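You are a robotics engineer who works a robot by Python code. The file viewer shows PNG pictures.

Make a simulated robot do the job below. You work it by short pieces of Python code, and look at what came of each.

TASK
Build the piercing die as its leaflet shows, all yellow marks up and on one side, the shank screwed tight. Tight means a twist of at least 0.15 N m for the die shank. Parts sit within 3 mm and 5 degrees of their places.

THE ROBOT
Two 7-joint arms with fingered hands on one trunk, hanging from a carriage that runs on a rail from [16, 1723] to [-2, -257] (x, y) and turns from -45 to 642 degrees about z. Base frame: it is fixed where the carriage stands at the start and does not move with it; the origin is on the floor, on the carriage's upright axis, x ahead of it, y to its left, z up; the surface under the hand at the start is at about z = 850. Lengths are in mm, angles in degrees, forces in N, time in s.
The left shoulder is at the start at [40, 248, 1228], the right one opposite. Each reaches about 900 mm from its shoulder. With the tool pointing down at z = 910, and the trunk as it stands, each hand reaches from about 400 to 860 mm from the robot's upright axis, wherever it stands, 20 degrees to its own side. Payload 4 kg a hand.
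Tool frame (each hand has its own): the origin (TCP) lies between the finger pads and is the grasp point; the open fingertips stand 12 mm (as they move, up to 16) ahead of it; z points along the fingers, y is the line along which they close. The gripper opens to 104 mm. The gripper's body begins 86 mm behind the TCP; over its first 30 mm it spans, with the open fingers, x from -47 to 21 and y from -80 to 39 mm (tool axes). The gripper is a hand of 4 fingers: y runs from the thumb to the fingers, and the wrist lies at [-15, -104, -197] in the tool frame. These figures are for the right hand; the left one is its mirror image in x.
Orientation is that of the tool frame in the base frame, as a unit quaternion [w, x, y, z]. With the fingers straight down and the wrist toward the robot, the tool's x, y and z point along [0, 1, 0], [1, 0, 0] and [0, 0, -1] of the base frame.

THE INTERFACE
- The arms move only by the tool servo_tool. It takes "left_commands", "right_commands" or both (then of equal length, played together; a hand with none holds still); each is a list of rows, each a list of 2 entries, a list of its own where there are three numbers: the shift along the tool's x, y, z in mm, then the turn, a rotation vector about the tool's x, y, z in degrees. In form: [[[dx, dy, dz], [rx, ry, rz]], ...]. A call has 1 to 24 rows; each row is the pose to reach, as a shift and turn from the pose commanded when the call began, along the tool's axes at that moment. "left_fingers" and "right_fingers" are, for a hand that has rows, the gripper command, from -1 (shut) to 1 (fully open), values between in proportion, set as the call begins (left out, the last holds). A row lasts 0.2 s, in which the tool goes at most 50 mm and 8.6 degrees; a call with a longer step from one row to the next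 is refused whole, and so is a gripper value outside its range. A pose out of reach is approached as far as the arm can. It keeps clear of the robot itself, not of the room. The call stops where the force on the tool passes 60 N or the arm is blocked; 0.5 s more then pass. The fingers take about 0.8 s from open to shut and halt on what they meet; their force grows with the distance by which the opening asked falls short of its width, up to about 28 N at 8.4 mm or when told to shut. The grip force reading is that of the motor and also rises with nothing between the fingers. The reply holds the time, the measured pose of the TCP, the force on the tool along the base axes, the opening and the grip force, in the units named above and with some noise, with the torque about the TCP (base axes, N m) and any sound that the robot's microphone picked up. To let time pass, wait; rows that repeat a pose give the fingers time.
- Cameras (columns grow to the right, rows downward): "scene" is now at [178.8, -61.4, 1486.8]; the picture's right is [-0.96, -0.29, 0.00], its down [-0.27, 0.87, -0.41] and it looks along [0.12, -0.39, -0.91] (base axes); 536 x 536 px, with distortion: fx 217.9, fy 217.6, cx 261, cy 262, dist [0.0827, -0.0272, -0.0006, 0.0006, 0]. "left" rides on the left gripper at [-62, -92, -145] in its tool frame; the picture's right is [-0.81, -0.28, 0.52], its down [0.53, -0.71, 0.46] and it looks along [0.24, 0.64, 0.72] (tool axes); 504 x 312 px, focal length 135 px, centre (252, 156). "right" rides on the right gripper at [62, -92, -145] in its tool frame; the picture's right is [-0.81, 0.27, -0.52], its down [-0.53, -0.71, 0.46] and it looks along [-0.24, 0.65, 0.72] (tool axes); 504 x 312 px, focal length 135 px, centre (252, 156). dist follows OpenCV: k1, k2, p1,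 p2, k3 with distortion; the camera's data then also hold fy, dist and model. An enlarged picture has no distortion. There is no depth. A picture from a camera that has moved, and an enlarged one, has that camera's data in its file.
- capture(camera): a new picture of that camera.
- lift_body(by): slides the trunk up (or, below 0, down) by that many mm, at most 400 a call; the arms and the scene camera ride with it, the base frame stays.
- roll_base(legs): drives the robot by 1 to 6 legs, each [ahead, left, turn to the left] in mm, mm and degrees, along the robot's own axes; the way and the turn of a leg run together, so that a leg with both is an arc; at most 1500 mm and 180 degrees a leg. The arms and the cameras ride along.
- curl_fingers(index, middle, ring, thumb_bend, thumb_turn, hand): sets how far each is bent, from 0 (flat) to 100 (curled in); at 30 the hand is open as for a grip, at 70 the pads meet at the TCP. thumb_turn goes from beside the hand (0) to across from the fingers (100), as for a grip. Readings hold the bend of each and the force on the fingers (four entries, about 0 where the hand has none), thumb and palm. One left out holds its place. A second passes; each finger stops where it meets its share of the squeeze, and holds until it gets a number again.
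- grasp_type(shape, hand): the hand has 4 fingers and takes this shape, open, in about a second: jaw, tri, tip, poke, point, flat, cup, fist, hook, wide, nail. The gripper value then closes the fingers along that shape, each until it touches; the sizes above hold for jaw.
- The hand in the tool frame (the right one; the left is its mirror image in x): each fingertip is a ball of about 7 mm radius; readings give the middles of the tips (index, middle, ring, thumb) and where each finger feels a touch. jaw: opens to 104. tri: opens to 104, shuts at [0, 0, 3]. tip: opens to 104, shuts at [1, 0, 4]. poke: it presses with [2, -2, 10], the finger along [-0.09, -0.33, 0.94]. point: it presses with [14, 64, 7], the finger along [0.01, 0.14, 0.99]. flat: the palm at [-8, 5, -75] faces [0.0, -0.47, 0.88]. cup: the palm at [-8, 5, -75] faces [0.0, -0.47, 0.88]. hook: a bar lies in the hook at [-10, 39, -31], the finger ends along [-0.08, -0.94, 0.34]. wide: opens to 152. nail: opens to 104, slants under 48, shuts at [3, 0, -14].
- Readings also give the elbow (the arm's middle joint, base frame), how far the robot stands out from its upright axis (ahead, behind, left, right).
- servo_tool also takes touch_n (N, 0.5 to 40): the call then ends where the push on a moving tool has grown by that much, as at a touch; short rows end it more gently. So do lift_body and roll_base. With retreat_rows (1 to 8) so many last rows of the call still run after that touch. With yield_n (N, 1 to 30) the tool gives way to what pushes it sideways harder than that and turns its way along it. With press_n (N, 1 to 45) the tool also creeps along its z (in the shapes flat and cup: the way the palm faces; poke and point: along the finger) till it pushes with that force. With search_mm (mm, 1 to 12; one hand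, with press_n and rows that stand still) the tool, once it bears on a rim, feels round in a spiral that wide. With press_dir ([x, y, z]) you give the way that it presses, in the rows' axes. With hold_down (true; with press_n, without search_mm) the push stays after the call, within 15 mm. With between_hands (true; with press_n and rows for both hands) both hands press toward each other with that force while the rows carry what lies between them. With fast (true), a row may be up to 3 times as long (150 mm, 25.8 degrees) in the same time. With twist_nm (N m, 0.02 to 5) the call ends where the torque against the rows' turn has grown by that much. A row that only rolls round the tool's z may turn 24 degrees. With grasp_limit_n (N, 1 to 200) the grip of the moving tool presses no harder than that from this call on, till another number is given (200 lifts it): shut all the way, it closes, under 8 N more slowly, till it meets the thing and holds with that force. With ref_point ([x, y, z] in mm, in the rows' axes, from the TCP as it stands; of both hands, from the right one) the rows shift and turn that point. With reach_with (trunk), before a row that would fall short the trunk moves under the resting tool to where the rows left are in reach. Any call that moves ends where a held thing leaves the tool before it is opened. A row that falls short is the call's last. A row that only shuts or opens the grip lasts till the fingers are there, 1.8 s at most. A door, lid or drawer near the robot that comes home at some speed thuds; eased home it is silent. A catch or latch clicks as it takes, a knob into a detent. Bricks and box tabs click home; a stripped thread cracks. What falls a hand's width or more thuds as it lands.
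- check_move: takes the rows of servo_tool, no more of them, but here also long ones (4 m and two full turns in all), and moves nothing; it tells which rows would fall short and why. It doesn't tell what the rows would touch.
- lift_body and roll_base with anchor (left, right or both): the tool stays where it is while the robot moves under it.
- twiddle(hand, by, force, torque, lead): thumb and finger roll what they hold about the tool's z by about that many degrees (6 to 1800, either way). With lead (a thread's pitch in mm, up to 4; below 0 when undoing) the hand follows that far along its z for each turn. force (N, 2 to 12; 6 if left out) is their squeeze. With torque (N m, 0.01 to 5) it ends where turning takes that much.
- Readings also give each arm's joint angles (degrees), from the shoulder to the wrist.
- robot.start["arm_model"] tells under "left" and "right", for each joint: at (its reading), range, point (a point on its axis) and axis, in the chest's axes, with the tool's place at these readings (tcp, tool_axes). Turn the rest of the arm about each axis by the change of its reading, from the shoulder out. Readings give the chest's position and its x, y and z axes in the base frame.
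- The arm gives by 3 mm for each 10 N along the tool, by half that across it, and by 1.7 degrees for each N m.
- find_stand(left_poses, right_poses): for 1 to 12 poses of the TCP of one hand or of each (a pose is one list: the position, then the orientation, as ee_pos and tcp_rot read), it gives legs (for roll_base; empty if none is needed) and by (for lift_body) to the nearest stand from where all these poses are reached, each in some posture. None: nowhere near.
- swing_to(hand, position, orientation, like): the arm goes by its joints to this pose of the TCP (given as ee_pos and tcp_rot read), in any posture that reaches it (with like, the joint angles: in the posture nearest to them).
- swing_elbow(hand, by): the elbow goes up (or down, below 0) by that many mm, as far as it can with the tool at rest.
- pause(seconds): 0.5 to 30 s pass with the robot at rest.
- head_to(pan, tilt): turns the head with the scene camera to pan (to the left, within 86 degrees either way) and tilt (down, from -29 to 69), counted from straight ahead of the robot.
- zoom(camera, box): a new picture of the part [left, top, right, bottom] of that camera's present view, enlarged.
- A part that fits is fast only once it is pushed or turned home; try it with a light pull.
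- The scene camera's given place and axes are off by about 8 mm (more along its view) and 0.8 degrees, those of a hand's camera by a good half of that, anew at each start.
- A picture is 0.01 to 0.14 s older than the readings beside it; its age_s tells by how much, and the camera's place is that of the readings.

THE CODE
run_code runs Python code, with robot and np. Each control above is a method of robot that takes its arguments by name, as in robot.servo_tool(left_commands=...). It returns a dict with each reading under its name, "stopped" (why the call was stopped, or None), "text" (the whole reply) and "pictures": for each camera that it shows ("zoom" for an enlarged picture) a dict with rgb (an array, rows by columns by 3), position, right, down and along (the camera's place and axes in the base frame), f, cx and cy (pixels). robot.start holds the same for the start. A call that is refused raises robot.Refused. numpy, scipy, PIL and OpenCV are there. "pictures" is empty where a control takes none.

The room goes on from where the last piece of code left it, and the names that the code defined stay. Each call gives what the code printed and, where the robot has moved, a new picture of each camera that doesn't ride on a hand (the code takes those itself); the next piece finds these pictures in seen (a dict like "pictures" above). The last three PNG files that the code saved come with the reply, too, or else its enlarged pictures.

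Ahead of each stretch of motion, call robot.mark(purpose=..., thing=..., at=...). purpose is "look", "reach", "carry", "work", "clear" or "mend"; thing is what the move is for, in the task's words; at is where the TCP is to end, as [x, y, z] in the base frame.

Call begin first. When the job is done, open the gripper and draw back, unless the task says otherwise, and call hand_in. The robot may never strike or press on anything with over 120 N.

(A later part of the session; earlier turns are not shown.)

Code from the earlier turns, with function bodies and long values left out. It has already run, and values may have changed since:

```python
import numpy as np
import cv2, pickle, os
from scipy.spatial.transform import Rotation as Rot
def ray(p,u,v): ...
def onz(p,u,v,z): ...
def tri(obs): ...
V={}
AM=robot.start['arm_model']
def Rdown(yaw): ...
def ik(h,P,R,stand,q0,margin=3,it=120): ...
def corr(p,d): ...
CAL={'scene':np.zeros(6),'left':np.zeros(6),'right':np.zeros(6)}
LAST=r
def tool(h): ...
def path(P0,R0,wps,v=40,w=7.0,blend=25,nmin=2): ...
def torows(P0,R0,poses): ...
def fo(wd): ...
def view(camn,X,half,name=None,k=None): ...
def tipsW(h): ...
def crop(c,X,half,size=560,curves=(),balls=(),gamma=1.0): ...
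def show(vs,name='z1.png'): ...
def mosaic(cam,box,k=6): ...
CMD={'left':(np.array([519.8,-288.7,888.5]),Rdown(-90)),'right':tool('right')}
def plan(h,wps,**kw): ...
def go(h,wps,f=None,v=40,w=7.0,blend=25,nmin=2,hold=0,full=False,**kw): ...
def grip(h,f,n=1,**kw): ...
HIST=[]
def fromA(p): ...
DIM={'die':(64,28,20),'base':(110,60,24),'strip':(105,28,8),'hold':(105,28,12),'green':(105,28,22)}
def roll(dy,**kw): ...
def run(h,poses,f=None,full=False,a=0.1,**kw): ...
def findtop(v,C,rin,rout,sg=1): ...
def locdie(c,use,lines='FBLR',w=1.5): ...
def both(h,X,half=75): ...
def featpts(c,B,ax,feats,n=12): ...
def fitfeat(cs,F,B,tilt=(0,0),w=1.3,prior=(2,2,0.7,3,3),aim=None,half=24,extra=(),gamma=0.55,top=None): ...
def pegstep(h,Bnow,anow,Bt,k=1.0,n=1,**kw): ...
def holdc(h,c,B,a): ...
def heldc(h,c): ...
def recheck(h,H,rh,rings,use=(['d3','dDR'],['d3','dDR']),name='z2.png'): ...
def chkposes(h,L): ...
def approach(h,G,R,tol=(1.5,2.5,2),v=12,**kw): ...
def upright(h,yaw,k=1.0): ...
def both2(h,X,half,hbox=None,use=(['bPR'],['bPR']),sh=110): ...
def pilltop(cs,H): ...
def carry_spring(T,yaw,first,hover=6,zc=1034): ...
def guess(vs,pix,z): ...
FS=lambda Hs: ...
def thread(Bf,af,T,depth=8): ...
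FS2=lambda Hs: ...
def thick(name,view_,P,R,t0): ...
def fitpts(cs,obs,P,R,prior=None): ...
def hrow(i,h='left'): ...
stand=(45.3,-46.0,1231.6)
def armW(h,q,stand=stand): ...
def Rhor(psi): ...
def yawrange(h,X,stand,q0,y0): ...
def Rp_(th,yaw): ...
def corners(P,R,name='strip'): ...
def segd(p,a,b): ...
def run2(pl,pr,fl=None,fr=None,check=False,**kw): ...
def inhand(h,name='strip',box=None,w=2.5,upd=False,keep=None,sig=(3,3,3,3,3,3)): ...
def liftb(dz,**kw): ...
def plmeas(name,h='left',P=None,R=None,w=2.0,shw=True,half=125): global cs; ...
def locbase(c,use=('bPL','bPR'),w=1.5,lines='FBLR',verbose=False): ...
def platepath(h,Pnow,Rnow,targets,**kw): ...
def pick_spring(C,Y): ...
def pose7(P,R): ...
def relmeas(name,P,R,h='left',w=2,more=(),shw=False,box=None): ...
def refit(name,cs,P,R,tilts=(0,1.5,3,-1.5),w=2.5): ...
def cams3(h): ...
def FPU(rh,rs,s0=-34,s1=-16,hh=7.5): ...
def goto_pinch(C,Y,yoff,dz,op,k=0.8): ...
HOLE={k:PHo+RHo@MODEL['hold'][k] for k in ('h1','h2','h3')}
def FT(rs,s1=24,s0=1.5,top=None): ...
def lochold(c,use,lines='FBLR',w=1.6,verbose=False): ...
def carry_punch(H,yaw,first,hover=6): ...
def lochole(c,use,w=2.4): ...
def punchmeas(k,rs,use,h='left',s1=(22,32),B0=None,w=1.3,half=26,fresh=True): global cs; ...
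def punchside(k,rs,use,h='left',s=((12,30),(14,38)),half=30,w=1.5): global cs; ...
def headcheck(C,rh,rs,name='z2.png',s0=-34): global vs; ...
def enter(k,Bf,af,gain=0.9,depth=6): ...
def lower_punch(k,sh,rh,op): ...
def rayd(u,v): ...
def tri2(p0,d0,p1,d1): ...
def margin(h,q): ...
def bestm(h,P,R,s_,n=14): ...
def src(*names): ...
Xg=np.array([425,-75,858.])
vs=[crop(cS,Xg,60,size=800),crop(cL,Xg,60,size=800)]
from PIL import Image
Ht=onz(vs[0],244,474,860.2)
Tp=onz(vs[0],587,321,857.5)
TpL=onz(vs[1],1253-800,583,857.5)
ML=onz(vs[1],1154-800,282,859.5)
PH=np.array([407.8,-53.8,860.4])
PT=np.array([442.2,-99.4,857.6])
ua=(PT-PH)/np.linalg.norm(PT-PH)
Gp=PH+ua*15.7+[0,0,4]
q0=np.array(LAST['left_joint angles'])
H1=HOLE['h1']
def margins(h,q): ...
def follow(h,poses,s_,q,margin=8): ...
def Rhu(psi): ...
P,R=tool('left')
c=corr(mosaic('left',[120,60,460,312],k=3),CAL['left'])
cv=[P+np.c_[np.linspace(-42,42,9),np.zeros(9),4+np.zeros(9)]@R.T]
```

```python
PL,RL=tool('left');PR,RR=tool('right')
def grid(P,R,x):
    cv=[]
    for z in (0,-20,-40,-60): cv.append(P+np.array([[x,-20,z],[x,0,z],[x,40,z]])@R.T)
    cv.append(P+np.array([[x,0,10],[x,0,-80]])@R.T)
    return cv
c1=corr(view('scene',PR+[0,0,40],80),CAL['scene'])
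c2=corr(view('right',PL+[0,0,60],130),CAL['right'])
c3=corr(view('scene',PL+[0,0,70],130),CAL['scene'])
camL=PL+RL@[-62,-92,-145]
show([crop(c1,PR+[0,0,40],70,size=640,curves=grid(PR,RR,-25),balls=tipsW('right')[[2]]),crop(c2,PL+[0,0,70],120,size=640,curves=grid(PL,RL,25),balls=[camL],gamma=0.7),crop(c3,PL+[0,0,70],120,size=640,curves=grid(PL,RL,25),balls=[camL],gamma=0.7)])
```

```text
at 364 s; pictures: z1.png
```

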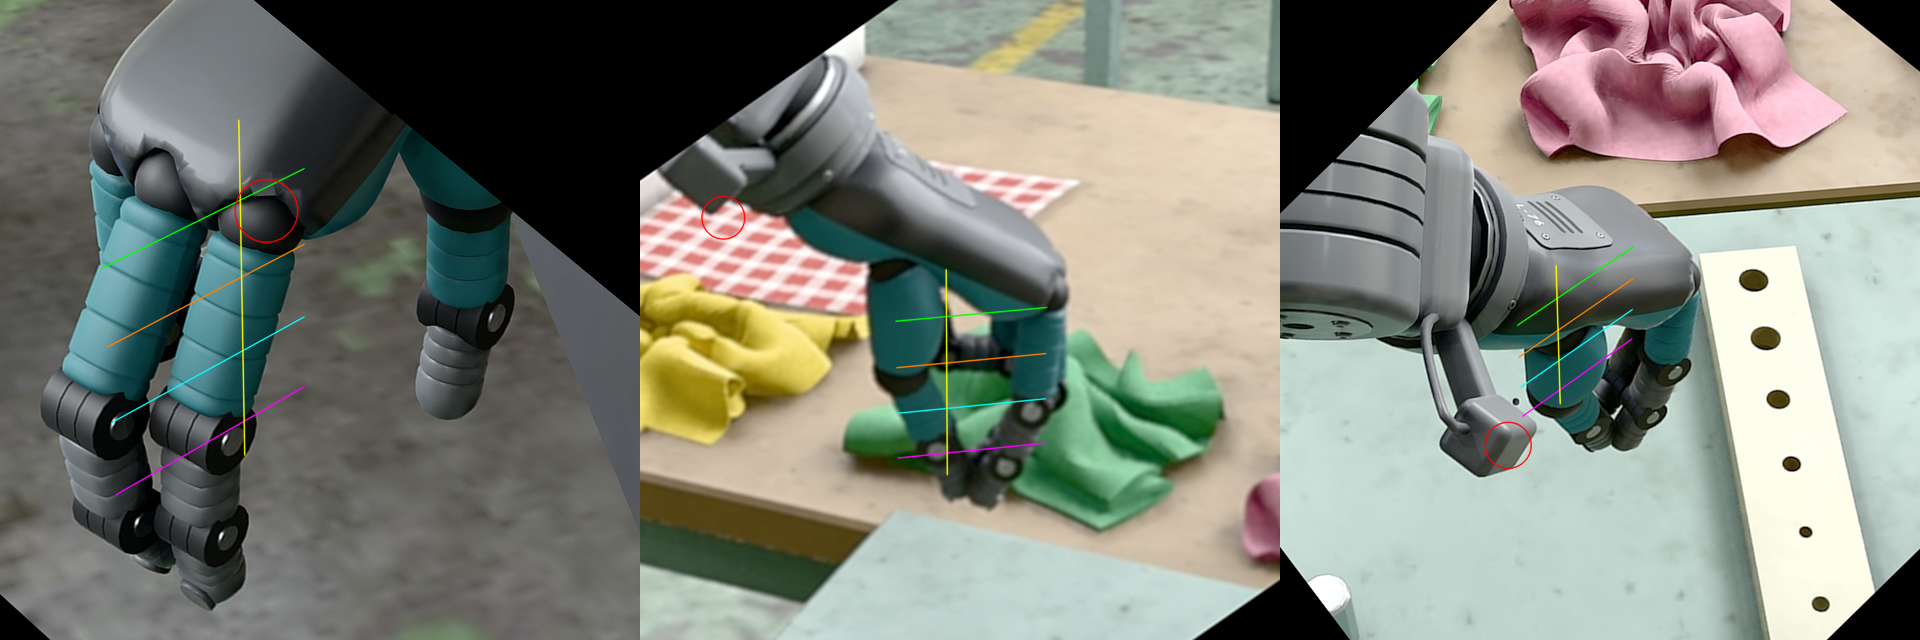

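```python
prev=None
for i,r in enumerate(HIST):
    if 'robot x, y, heading' not in r: continue
    k=(tuple(np.round(np.array(r['robot x, y, heading'])/[50,25,5])),tuple(np.round(np.array(r['right_elbow'])/70)))
    if k!=prev: print(i,r.get('time'),r['robot x, y, heading'],r['chest position'][2],'Relb',r['right_elbow'],'Rtcp',r['right_ee_pos'])
    prev=k
for r in HIST:
    if r.get('left_shape')=='tri' and 8<r['left_gripper_width']<32: last=r;print(r['time'],r['left_gripper_width'],r['left_fingertips'],r['left_finger forces'])
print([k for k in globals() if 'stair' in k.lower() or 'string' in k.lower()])
```

```text
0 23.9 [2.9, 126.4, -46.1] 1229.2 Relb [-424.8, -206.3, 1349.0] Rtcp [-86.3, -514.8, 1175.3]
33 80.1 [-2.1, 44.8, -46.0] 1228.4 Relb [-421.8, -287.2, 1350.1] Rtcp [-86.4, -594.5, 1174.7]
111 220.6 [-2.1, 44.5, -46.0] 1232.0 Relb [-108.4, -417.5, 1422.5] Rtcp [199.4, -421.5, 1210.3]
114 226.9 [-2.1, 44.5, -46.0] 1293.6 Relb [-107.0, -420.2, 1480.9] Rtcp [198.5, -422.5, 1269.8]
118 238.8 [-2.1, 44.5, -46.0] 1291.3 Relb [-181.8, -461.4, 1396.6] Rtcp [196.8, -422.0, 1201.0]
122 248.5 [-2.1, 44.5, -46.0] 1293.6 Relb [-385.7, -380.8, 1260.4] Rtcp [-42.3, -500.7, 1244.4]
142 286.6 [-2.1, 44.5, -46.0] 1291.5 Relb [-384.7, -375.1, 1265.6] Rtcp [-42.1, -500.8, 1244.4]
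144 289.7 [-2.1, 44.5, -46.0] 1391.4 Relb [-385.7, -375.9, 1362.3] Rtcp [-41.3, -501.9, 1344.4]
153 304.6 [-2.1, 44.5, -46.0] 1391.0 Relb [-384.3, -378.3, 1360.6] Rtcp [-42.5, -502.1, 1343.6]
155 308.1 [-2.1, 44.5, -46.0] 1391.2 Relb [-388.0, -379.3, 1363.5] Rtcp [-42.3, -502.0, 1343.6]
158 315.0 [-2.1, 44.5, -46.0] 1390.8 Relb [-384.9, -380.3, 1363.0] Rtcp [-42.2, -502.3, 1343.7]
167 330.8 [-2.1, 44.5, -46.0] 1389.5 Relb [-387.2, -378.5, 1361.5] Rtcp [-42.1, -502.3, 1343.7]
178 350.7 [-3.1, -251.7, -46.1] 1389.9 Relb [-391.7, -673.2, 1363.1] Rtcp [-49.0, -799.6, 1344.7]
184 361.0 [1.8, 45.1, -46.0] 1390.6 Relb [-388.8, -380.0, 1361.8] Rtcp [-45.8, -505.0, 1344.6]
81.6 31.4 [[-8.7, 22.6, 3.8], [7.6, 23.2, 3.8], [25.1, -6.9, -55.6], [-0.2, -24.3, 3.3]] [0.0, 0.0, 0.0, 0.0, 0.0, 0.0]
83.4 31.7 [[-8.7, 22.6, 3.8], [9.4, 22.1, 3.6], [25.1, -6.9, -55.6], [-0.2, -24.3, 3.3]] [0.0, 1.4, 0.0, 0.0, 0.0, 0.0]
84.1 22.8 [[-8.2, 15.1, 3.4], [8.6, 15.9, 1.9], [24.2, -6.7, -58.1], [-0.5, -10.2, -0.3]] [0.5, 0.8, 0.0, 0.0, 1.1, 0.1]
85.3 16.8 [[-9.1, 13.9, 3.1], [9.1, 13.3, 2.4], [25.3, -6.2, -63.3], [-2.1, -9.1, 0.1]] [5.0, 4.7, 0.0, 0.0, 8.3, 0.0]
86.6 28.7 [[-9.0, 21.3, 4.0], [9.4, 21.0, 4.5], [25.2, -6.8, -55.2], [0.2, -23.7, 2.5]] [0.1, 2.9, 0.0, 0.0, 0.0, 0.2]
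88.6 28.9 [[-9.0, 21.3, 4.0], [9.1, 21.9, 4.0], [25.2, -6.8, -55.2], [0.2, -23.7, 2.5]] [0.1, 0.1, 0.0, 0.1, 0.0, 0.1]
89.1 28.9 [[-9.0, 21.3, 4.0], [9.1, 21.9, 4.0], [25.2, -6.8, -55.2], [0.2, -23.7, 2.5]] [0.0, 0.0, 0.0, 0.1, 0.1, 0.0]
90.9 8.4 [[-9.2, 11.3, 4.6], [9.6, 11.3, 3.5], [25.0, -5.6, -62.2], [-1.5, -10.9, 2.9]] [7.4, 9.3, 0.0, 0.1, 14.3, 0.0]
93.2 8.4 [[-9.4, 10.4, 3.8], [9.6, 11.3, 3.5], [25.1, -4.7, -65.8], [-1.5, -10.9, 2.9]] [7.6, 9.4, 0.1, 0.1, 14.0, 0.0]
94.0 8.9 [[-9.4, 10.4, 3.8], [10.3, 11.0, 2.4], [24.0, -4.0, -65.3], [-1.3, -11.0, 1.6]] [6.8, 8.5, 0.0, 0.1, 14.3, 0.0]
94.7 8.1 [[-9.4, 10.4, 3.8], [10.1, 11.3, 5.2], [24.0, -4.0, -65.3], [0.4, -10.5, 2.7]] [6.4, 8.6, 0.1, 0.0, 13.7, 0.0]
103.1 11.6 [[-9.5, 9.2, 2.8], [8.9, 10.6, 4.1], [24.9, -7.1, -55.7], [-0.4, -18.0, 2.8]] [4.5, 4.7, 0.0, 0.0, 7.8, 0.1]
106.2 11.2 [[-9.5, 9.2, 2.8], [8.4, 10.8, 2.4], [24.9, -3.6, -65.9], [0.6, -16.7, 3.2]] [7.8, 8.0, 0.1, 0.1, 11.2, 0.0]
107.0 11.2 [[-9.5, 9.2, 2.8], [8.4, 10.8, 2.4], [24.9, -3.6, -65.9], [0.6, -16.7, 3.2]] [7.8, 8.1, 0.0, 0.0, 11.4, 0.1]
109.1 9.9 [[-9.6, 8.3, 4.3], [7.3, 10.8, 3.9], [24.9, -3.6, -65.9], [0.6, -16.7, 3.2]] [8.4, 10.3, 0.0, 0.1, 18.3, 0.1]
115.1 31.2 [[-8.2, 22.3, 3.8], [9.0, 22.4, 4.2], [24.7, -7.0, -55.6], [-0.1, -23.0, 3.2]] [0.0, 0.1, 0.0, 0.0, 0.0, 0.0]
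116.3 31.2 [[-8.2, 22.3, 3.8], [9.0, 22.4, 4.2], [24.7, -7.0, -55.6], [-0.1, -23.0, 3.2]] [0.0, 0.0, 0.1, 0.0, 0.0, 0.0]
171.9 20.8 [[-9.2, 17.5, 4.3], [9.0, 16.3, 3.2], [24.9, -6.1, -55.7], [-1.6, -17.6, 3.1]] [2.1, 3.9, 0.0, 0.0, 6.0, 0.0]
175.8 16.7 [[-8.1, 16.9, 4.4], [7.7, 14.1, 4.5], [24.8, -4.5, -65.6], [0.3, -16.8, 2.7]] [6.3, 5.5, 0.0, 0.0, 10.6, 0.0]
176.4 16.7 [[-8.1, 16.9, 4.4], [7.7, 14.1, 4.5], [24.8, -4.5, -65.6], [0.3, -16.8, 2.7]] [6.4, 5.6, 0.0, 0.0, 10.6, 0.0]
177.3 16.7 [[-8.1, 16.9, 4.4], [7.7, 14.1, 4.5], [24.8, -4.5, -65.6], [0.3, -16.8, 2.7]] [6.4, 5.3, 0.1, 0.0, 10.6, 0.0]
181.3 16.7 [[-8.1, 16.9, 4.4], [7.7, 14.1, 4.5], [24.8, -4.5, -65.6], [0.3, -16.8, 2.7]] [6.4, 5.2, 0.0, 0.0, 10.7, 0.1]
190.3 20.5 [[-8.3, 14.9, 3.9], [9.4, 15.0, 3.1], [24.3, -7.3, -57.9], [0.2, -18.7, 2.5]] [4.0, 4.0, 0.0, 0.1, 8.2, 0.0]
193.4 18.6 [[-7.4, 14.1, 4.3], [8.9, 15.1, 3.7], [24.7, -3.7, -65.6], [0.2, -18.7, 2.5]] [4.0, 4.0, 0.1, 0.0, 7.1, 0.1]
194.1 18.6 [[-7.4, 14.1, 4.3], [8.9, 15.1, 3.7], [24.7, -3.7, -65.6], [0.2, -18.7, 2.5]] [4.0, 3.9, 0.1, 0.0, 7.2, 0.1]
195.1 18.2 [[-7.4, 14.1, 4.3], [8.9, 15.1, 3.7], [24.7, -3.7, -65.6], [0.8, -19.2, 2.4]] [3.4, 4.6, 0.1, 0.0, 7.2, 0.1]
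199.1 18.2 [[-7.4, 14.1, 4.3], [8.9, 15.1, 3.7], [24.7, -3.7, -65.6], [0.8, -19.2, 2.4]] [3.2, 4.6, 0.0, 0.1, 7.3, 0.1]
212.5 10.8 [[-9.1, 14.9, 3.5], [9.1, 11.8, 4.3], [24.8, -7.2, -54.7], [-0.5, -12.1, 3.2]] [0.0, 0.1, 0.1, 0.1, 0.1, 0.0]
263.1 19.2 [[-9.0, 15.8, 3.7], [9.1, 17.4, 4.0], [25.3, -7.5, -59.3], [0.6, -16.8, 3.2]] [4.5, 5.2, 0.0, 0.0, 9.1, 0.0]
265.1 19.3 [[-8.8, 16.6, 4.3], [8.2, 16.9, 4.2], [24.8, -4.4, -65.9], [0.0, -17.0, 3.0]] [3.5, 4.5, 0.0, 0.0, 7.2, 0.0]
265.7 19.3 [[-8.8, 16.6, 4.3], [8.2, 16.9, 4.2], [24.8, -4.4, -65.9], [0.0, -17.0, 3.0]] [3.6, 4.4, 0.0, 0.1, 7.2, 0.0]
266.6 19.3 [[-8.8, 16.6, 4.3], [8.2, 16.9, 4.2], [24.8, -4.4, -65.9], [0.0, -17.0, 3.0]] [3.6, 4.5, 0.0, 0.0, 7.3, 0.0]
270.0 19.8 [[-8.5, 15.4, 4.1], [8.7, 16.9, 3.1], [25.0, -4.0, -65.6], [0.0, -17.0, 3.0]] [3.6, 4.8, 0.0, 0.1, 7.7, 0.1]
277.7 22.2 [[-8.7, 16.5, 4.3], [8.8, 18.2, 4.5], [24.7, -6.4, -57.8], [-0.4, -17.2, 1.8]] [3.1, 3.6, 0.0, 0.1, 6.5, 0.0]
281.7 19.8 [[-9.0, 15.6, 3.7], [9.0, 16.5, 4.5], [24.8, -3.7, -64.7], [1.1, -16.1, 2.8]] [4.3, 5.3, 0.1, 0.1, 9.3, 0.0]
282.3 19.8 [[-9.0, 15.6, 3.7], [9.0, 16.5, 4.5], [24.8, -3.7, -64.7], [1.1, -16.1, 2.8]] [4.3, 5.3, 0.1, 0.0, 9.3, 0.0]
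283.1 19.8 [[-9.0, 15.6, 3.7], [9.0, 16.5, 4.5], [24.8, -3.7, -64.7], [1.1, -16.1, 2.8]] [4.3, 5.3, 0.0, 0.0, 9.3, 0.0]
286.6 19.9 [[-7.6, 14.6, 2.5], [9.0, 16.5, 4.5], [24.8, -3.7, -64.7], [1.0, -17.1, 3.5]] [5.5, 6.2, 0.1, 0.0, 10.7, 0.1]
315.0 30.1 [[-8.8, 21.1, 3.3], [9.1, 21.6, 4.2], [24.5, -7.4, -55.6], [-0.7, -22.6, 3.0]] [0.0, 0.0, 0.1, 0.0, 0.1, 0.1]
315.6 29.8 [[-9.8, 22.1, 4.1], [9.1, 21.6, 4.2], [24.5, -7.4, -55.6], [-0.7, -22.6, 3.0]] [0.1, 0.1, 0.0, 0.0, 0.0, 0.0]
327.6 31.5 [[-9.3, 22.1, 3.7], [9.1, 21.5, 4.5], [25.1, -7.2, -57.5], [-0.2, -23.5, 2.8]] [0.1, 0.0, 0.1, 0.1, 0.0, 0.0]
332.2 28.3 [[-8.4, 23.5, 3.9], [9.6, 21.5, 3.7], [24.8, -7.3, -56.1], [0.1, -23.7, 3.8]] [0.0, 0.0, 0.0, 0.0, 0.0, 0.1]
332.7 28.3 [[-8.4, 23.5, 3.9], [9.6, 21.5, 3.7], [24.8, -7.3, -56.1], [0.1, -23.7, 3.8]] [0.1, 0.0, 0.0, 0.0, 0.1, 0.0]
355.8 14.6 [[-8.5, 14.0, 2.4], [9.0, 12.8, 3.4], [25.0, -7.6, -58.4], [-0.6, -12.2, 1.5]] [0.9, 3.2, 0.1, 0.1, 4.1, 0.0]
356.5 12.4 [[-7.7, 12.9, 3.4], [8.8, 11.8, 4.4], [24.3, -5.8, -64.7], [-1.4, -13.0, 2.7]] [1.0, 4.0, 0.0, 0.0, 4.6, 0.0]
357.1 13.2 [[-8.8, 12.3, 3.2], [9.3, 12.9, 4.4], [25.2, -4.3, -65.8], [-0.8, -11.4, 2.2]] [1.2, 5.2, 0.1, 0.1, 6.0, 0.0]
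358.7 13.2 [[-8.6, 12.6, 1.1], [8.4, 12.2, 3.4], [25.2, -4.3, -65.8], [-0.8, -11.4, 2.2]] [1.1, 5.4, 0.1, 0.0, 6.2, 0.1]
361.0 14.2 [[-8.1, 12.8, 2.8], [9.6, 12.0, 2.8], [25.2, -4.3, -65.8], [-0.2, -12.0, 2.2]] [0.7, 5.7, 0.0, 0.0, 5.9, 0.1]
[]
at 364 s; pictures: none, as the robot has not moved
```

```python
pR=robot.capture(camera='right')['pictures']['right'];pL=robot.capture(camera='left')['pictures']['left'];pS=robot.capture(camera='scene')['pictures']['scene']
im=np.vstack([cv2.resize(pR['rgb'],None,fx=2,fy=2,interpolation=cv2.INTER_CUBIC),cv2.resize(pL['rgb'],None,fx=2,fy=2,interpolation=cv2.INTER_CUBIC)])
Image.fromarray(im).save('hands.png')
p0=robot.start['pictures']['scene']
Image.fromarray(cv2.resize(p0['rgb'],None,fx=2,fy=2,interpolation=cv2.INTER_CUBIC)).save('start.png')
print(p0['position'],p0['along'],pS['position'],pS['along'],pR['position'],pR['along'])
print({k:(np.round(v['position']),np.round(v['along'],2)) for k,v in V.items() if isinstance(v,dict) and 'position' in v})
```

```text
[ 178.8  -61.4 1486.8] [ 0.12 -0.39 -0.91] [ 145.7 -130.3 1652.6] [ 0.23 -0.37 -0.9 ] [-152.6 -475.5 1487.5] [ 0.69 -0.01 -0.72]
{'s0': (array([ 179.,  -61., 1487.]), array([ 0.12, -0.39, -0.91])), 'r0': (array([ 308., -446., 1320.]), array([ 0.64, -0.24, -0.72])), 'l0': (array([ 437.,  -42., 1252.]), array([ 0.64,  0.24, -0.73])), 's1': (array([ 148.,  -46., 1489.]), array([ 0.23, -0.37, -0.9 ])), 'l1': (array([ 275., -217., 1253.]), array([ 0.62, -0.3 , -0.72])), 'r1': (array([-105., -406., 1320.]), array([ 0.27, -0.63, -0.72])), 'l2': (array([ 457., -195., 1084.]), array([ 0.24, -0.65, -0.72])), 's2': (array([ 148.,  -46., 1490.]), array([ 0.23, -0.37, -0.9 ])), 'l3': (array([ 459., -197., 1034.]), array([ 0.24, -0.64, -0.73])), 'l4': (array([ 293.,  -63., 1065.]),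 array([ 0.24, -0.64, -0.73])), 's4': (array([ 148.,  -46., 1490.]), array([ 0.23, -0.37, -0.9 ])), 'l5': (array([ 501., -199., 1049.]), array([ 0.24, -0.64, -0.73])), 's5': (array([ 148.,  -46., 1489.]), array([ 0.23, -0.37, -0.9 ])), 'l6': (array([ 200.,  -73., 1062.]), array([ 0.13, -0.68, -0.72])), 's6': (array([ 148.,  -46., 1488.]), array([ 0.23, -0.37, -0.9 ])), 'l7': (array([  -4.,  -91., 1061.]), array([ 0.28, -0.63, -0.73])), 'l8': (array([ -37., -151., 1049.]), array([ 0.36, -0.58, -0.73])), 'l9': (array([ -37., -151., 1012.]), array([ 0.35, -0.59, -0.73])), 'l10': (array([ -34., -152., 1062.]), array([ 0.35, -0.59, -0.73])), 'l11': (array([ 230.,  -78., 1058.]), array([ 0.27, -0.64, -0.72])), 's11': (array([ 147.,  -46., 1489.]), array([ 0.23, -0.37, -0.9 ])), 's20': (array([ 147., -126., 1494.]), array([ 0.23, -0.37, -0.9 ])), 'l20': (array([ 240., -186., 1137.]), array([ 0.03, -0.69, -0.72]))}
at 364 s; pictures: hands.png, start.png
```

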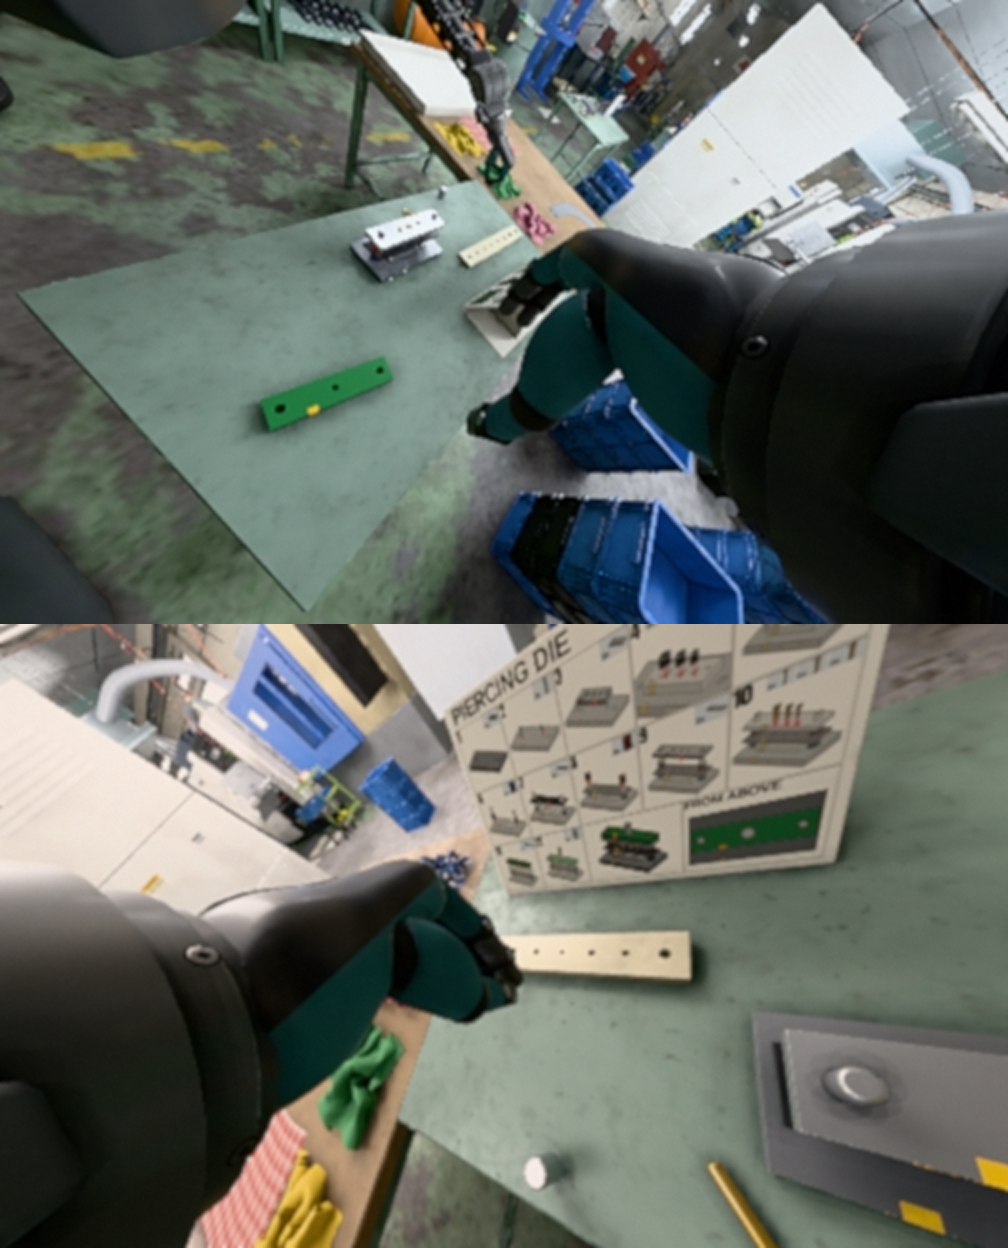

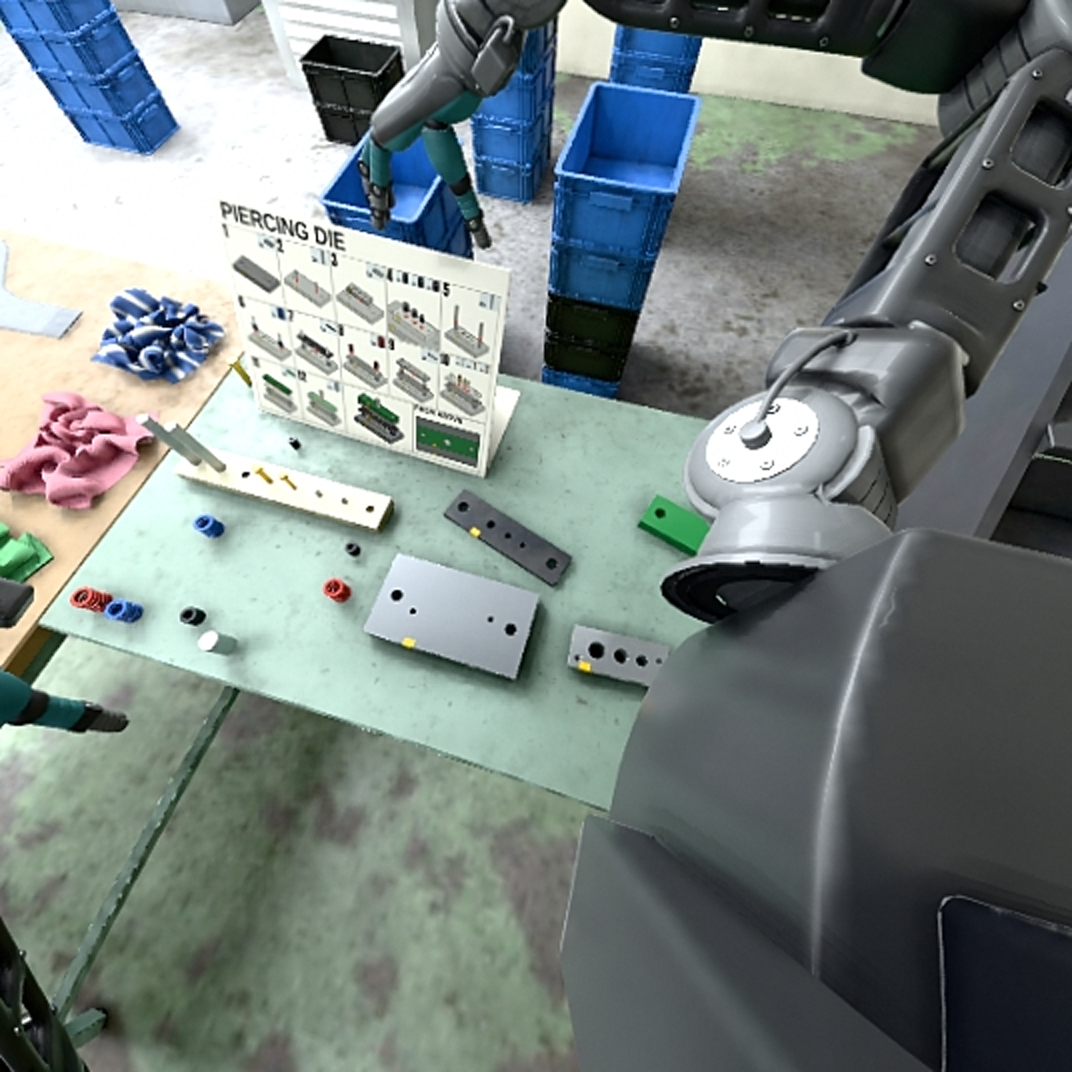

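```python
def plane(p,a,b):
    o,d1=ray(p,a[0]/2,a[1]/2);o,d2=ray(p,b[0]/2,b[1]/2);n=np.cross(d1,d2);return o,n/np.linalg.norm(n)
o,n=plane(p0,(992,535),(1071,372))
for uv in [(790,950),(930,762),(1071,574)]:
    o2,d=ray(pS,uv[0]/2,uv[1]/2);t=((o-o2)@n)/(d@n);print((o2+t*d).round())
print('table corners',onz(pS,838/2,607/2,852),onz(pS,747/2,945/2,852))
s_=(230,-46.2,1391)
for s_ in [(170,-46.2,1391),(230,-46.2,1391),(280,-46.2,1391),(330,-46.2,1391)]:
    Pst=CMD['left'][0]+[1,s_[0]-42,0]
    o1=follow('left',path(Pst,CMD['left'][1],[(Gp+[0,0,140],Rdown(37)),(Gp,None)],v=40,w=10),s_,q0)
    print(s_,'pick',o1[-1][0].round(),o1[-1][1:],armW('left',o1[-1][0],s_)[3:].round().tolist())
    for psi in (-105,-95,-85,-75):
        w=[(Gp+[0,0,150],Rdown(25)),(Gp+[0,-20,200],Rp_(-10,-70)),(H1+[30,20,130],Rp_(-50,psi-90+35)),(H1+[0,0,80],Rhu(psi)),(H1+[0,0,25],None)]
        o=follow('left',path(Gp,Rdown(37),w,v=40,w=10),s_,o1[-1][0])
        print('    psi%d e%.0f/%.0f m%d'%(psi,max(x[1] for x in o),o[-1][1],min(x[2] for x in o)),o[-1][0].round(),armW('left',o[-1][0],s_)[[3,5]].round().tolist())
print(robot.find_stand(left_poses=[pose7(Gp,Rdown(37)),pose7(H1+[0,0,20],Rhu(-90))])['text'])
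```

```text
[-618.  -98.  228.]
[-526. -517.  667.]
[-438. -772.  986.]
table corners [-223.91 -620.28  852.  ] [-233.7   -86.51  852.  ]
(170, -46.2, 1391) pick [  58.   19. -101.   81.   46. -100.  157.] (np.float64(0.0011735026712047939), 15) [[447.0, 174.0, 1217.0], [426.0, 76.0, 1158.0], [325.0, -117.0, 1061.0], [351.0, -97.0, 1017.0]]
    psi-105 e0/0 m8 [ 34.  35. -69.  75. -25.  58. -29.] [[442.0, 305.0, 1163.0], [481.0, -6.0, 1001.0]]
    psi-95 e0/0 m8 [ 16.  32. -47.  84. -43.  52. -20.] [[387.0, 344.0, 1120.0], [451.0, 18.0, 1001.0]]
    psi-85 e0/0 m8 [  64.   38. -121.   90. -127.  -44.   95.] [[502.0, 265.0, 1256.0], [416.0, 36.0, 1001.0]]
    psi-75 e0/0 m8 [  63.   38. -122.   95. -107.  -44.   77.] [[499.0, 267.0, 1251.0], [379.0, 48.0, 1001.0]]
(230, -46.2, 1391) pick [  66.    6. -111.   65.   59.  -92.  155.] (np.float64(0.001343924891369928), 15) [[418.0, 168.0, 1247.0], [408.0, 71.0, 1183.0], [325.0, -117.0, 1061.0], [351.0, -97.0, 1017.0]]
    psi-105 e0/0 m15 [ 50.  27. -90.  63.  -5.  58. -38.] [[455.0, 288.0, 1195.0], [481.0, -6.0, 1001.0]]
    psi-95 e0/0 m15 [ 29.  27. -59.  73. -33.  49. -25.] [[407.0, 342.0, 1134.0], [451.0, 18.0, 1001.0]]
    psi-85 e0/0 m15 [ 13.  19. -38.  81. -57.  45. -15.] [[336.0, 368.0, 1091.0], [416.0, 36.0, 1001.0]]
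    psi-75 e0/0 m15 [  63.   30. -119.   86. -106.  -42.   81.] [[485.0, 283.0, 1242.0], [379.0, 48.0, 1001.0]]
(280, -46.2, 1391) pick [  68.   -6. -119.   48.   69.  -87.  149.] (np.float64(0.004656751427561886), 15) [[370.0, 172.0, 1258.0], [375.0, 74.0, 1195.0], [325.0, -117.0, 1061.0], [351.0, -97.0, 1017.0]]
    psi-105 e0/0 m15 [ 51.  17. -87.  49.  -7.  62. -35.] [[427.0, 288.0, 1189.0], [481.0, -6.0, 1001.0]]
    psi-95 e0/0 m15 [ 34.  18. -61.  62. -32.  51. -25.] [[398.0, 339.0, 1138.0], [451.0, 18.0, 1001.0]]
    psi-85 e0/0 m15 [ 20.  13. -41.  71. -55.  44. -16.] [[340.0, 367.0, 1098.0], [416.0, 36.0, 1001.0]]
    psi-75 e0/0 m15 [  63.   22. -118.   77. -106.  -40.   86.] [[467.0, 296.0, 1236.0], [379.0, 48.0, 1001.0]]
(330, -46.2, 1391) pick [ 57. -15. -90.  25.  39. -89. 135.] (np.float64(10.515288268893011), 8) [[305.0, 210.0, 1224.0], [331.0, 112.0, 1166.0], [325.0, -105.0, 1066.0], [351.0, -86.0, 1021.0]]
    psi-105 e4/0 m8 [ 50.  -0. -72.  23. -23.  73. -31.] [[365.0, 269.0, 1190.0], [481.0, -6.0, 1001.0]]
    psi-95 e4/0 m8 [ 41.   9. -64.  46. -28.  54. -28.] [[382.0, 328.0, 1155.0], [451.0, 18.0, 1001.0]]
    psi-85 e4/0 m8 [ 28.   7. -44.  58. -51.  45. -20.] [[340.0, 362.0, 1114.0], [416.0, 36.0, 1001.0]]
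    psi-75 e4/0 m8 [  61.   15. -114.   66. -111.  -38.   93.] [[441.0, 313.0, 1226.0], [379.0, 48.0, 1001.0]]
legs: []
by: 0.0
at 364 s; pictures: scene
```

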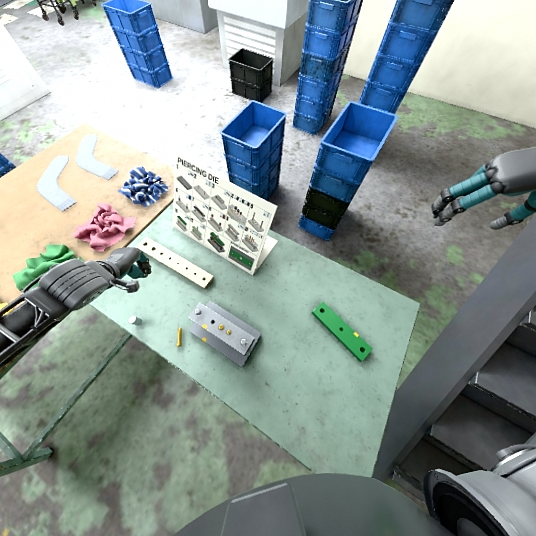

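```python
def Rlean(yaw,a): return Rdown(yaw)@Rot.from_euler('x',a,degrees=True).as_matrix()
Rg=Rlean(37,-2.5)
print('thumb z - finger z',(Rg@[0,-13,2.8])[2]-(Rg@[0,13,3.9])[2])
Gp=PH+ua*24.2;Gp[2]=864.0
robot.mark(purpose='mend',thing='large punch (fallen on the table)',at=[float(v) for v in Gp])
r=roll(190)
print(CMD['left'][0],Gp)
wp=[(Gp+[25,18,125],Rdown(25)),(Gp+[0,0,70],Rg),(Gp+[0,0,28],None)]
rows=plan('left',wp,v=42,w=8,blend=25);print(len(rows))
print(robot.check_move(left_commands=rows)['text'])
print(robot.check_move(left_commands=plan('left',wp+[(Gp,None)],v=45,w=8.5,blend=25)[-24:])['text'])
```

```text
thumb z - finger z -0.035151027758692166
t365.7 left [ 553.9   12.1 1061.3] yaw -54.8 tilt [ 0.29 -0.15] F [-0.7, -0.5, -0.4] T [0.0, -0.01, 0.0] w 0.0 g 11.0 ff [0.1, 0.0, 0.1, 0.0, 0.0, 0.1] | stop: None
[4.0, 231.8, -46.2] [2.3, 231.0, 1391.9] [0.6915, -0.7223, 0.0002]
[ 553.9   12.1 1061.3] [422.36 -73.1  864.  ]
15
every row is in reach
left fingertips at the last pose, as now bent (base frame): [[430.0, -77.0, 889.0], [418.0, -64.0, 887.0], [401.0, -57.0, 957.0], [420.0, -74.0, 889.0]]
every row is in reach
left fingertips at the last pose, as now bent (base frame): [[430.0, -77.0, 861.0], [418.0, -64.0, 859.0], [401.0, -57.0, 929.0], [420.0, -74.0, 861.0]]
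at 366 s; pictures: scene
```

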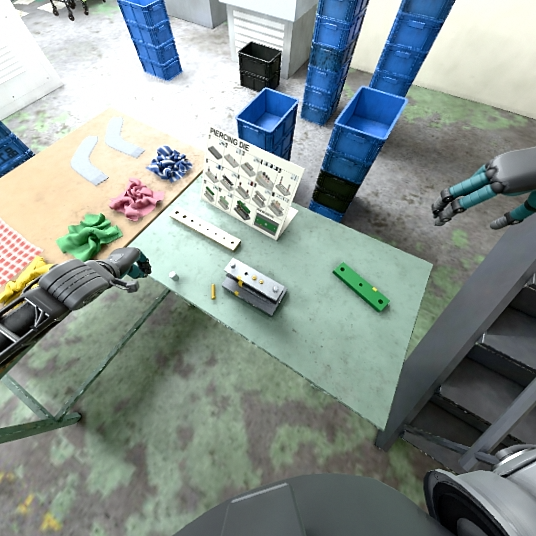

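```python
cS2=corr(view('scene',Xg,70),CAL['scene'])
def cyl(A,B,r,c):
    a=(B-A)/np.linalg.norm(B-A);d=(A+B)/2-c['position'];n=np.cross(a,d);n/=np.linalg.norm(n);m=np.cross(a,n)
    th=np.linspace(0,2*np.pi,33)[:,None];cir=r*(np.cos(th)*n+np.sin(th)*m)
    return [np.array([A+r*n,B+r*n]),np.array([A-r*n,B-r*n]),A+cir,B+cir]
def punchcv(T,Hd,c):
    a=(Hd-T)/np.linalg.norm(Hd-T)
    return cyl(T,Hd-7.5*a,5.7,c)[:3]+cyl(Hd-7.5*a,Hd,8.2,c)
robot.mark(purpose='mend',thing='large punch (fallen on the table)',at=[float(v) for v in Gp])
go('left',wp,f=fo(30),v=42,w=8,blend=25,full=True)
cL=corr(view('left',Xg,60),CAL['left'])
vs=[crop(cS2,Xg,50,size=800,curves=punchcv(PT,PH,cS2)),crop(cL,Xg+[0,0,8],50,size=800,curves=punchcv(PT,PH,cL),balls=tipsW('left')[[0,1,3]])]
show(vs)
```

```text
t369.1 left [419.7 -73.2 890.7] yaw 36.5 tilt [2.16 1.48] F [0.9, 0.2, 0.6] T [0.0, -0.03, 0.01] w 29.0 g 0.2 ff [0.0, 0.0, 0.0, 0.0, 0.1, 0.0] | stop: None
   tips [[-8.5, 21.6, 4.5], [9.3, 21.2, 4.5], [25.2, -6.9, -54.3], [0.5, -22.9, 3.8]] q [47.2, 7.2, -77.7, 66.0, 23.7, -109.1, 139.9] chest [1.9, 232.4, 1392.4]
   err [-2.66 -0.1  -1.3 ]
at 369 s; pictures: scene, z1.png
```

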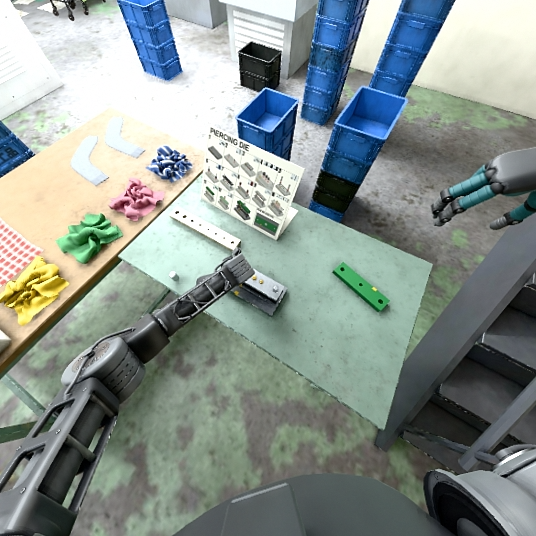

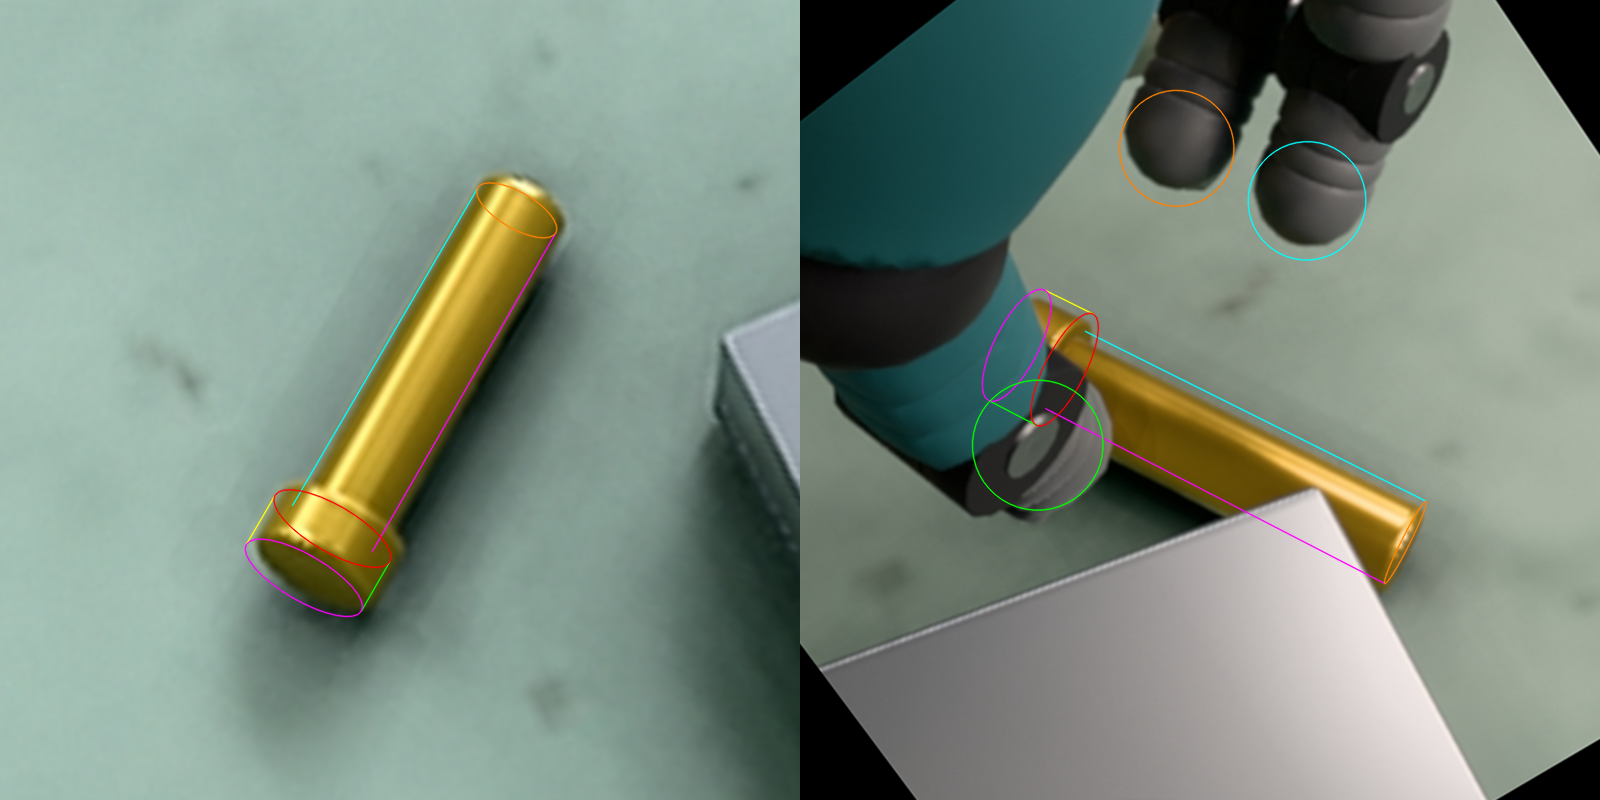

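```python
G2=Gp+1.3*np.array([-0.8,-0.6,0])
off=np.array([1.0,0.1,0])
zs=[886,879,873,869,866,864,862.5,861]
P0=CMD['left'][0]
poses=[(np.r_[(G2+off)[:2],z],Rg) for z in zs]
print(robot.check_move(left_commands=torows(*CMD['left'],poses))['text'])
r=run('left',poses,touch_n=1.8,a=0,full=True)
cL=corr(view('left',Xg,60),CAL['left'])
show([crop(cL,Xg+[0,0,3],45,size=900,curves=punchcv(PT,PH,cL),balls=tipsW('left')[[0,1,3]])]);print(tipsW('left'))
```

```text
every row is in reach
left fingertips at the last pose, as now bent (base frame): [[445.0, -68.0, 857.0], [434.0, -54.0, 857.0], [399.0, -60.0, 915.0], [403.0, -88.0, 856.0]]
t371.6 left [421.  -74.  863.3] yaw 37.1 tilt [2.1  1.39] F [0.6, 0.0, -0.6] T [0.02, 0.02, 0.05] w 29.2 g 0.0 ff [0.0, 0.0, 0.0, 0.1, 0.6, 0.0] | stop: stopped in row 8 (left hand): the force on the tool changed by as much as was asked; the commanded pose now lies on the row's line, as far along as the tool got
   > left_touch: [-, -, -, [-4.5, -25.7, 11.6]]
   > stopped in row 8 (left hand): the force on the tool changed by as much as was asked; the commanded pose now lies on the row's line, as far along as the tool got
   tips [[-8.5, 21.6, 4.5], [9.3, 21.2, 4.5], [25.2, -6.9, -54.3], [0.5, -22.9, 3.8]] q [45.8, 4.8, -78.0, 59.9, 22.5, -105.0, 139.7] chest [1.8, 232.4, 1392.4]
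   (resync, err [-1.32 -0.22  2.3 ] )
[[443.5  -67.64 859.77]
 [432.44 -53.69 859.71]
 [398.31 -59.38 917.18]
 [402.6  -87.32 858.5 ]]
at 372 s; pictures: scene, z1.png
```

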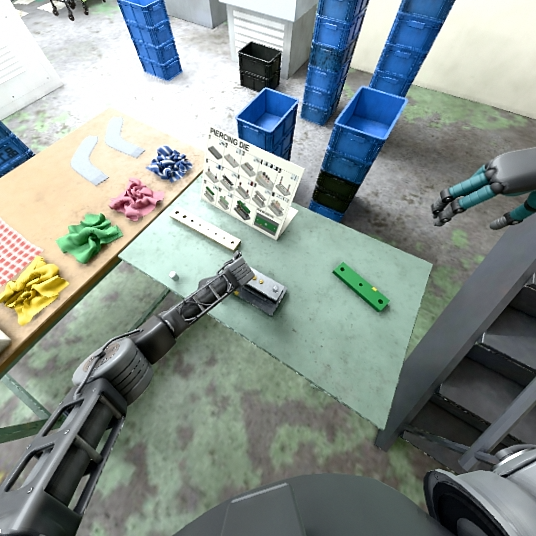

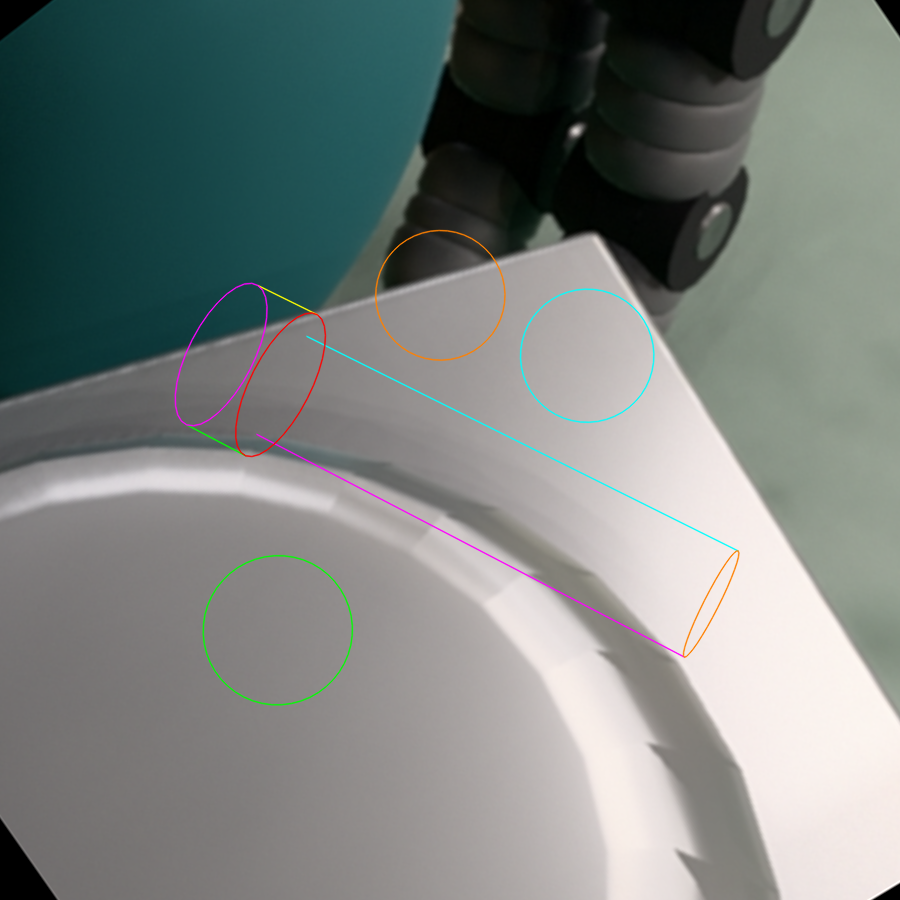

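```python
r=grip('left',-1,grasp_limit_n=9)
print(tipsW('left'))
```

```text
t373.3 left [421.1 -74.  863.1] yaw 37.1 tilt [2.1  1.39] F [-0.6, -0.4, -0.7] T [0.01, -0.02, 0.03] w 6.5 g 9.3 ff [4.5, 4.4, 0.1, 0.0, 8.8, 0.0] | stop: None
   > left_touch: [[-8.8, 3.2, 3.2], [8.7, 2.9, 4.0], -, [-0.1, -8.4, 4.3]]
   tips [[-8.6, 8.4, 4.0], [8.9, 7.6, 3.9], [24.8, -6.1, -60.6], [0.6, -13.5, 2.7]] q [45.8, 4.8, -78.0, 59.8, 22.4, -105.0, 139.7] chest [1.8, 232.4, 1392.4]
   err [ 0.1  0.  -0.2]
[[433.13 -75.69 859.5 ]
 [421.92 -62.23 859.51]
 [399.05 -59.37 923.31]
 [410.08 -81.6  859.81]]
at 373 s; pictures: scene
```

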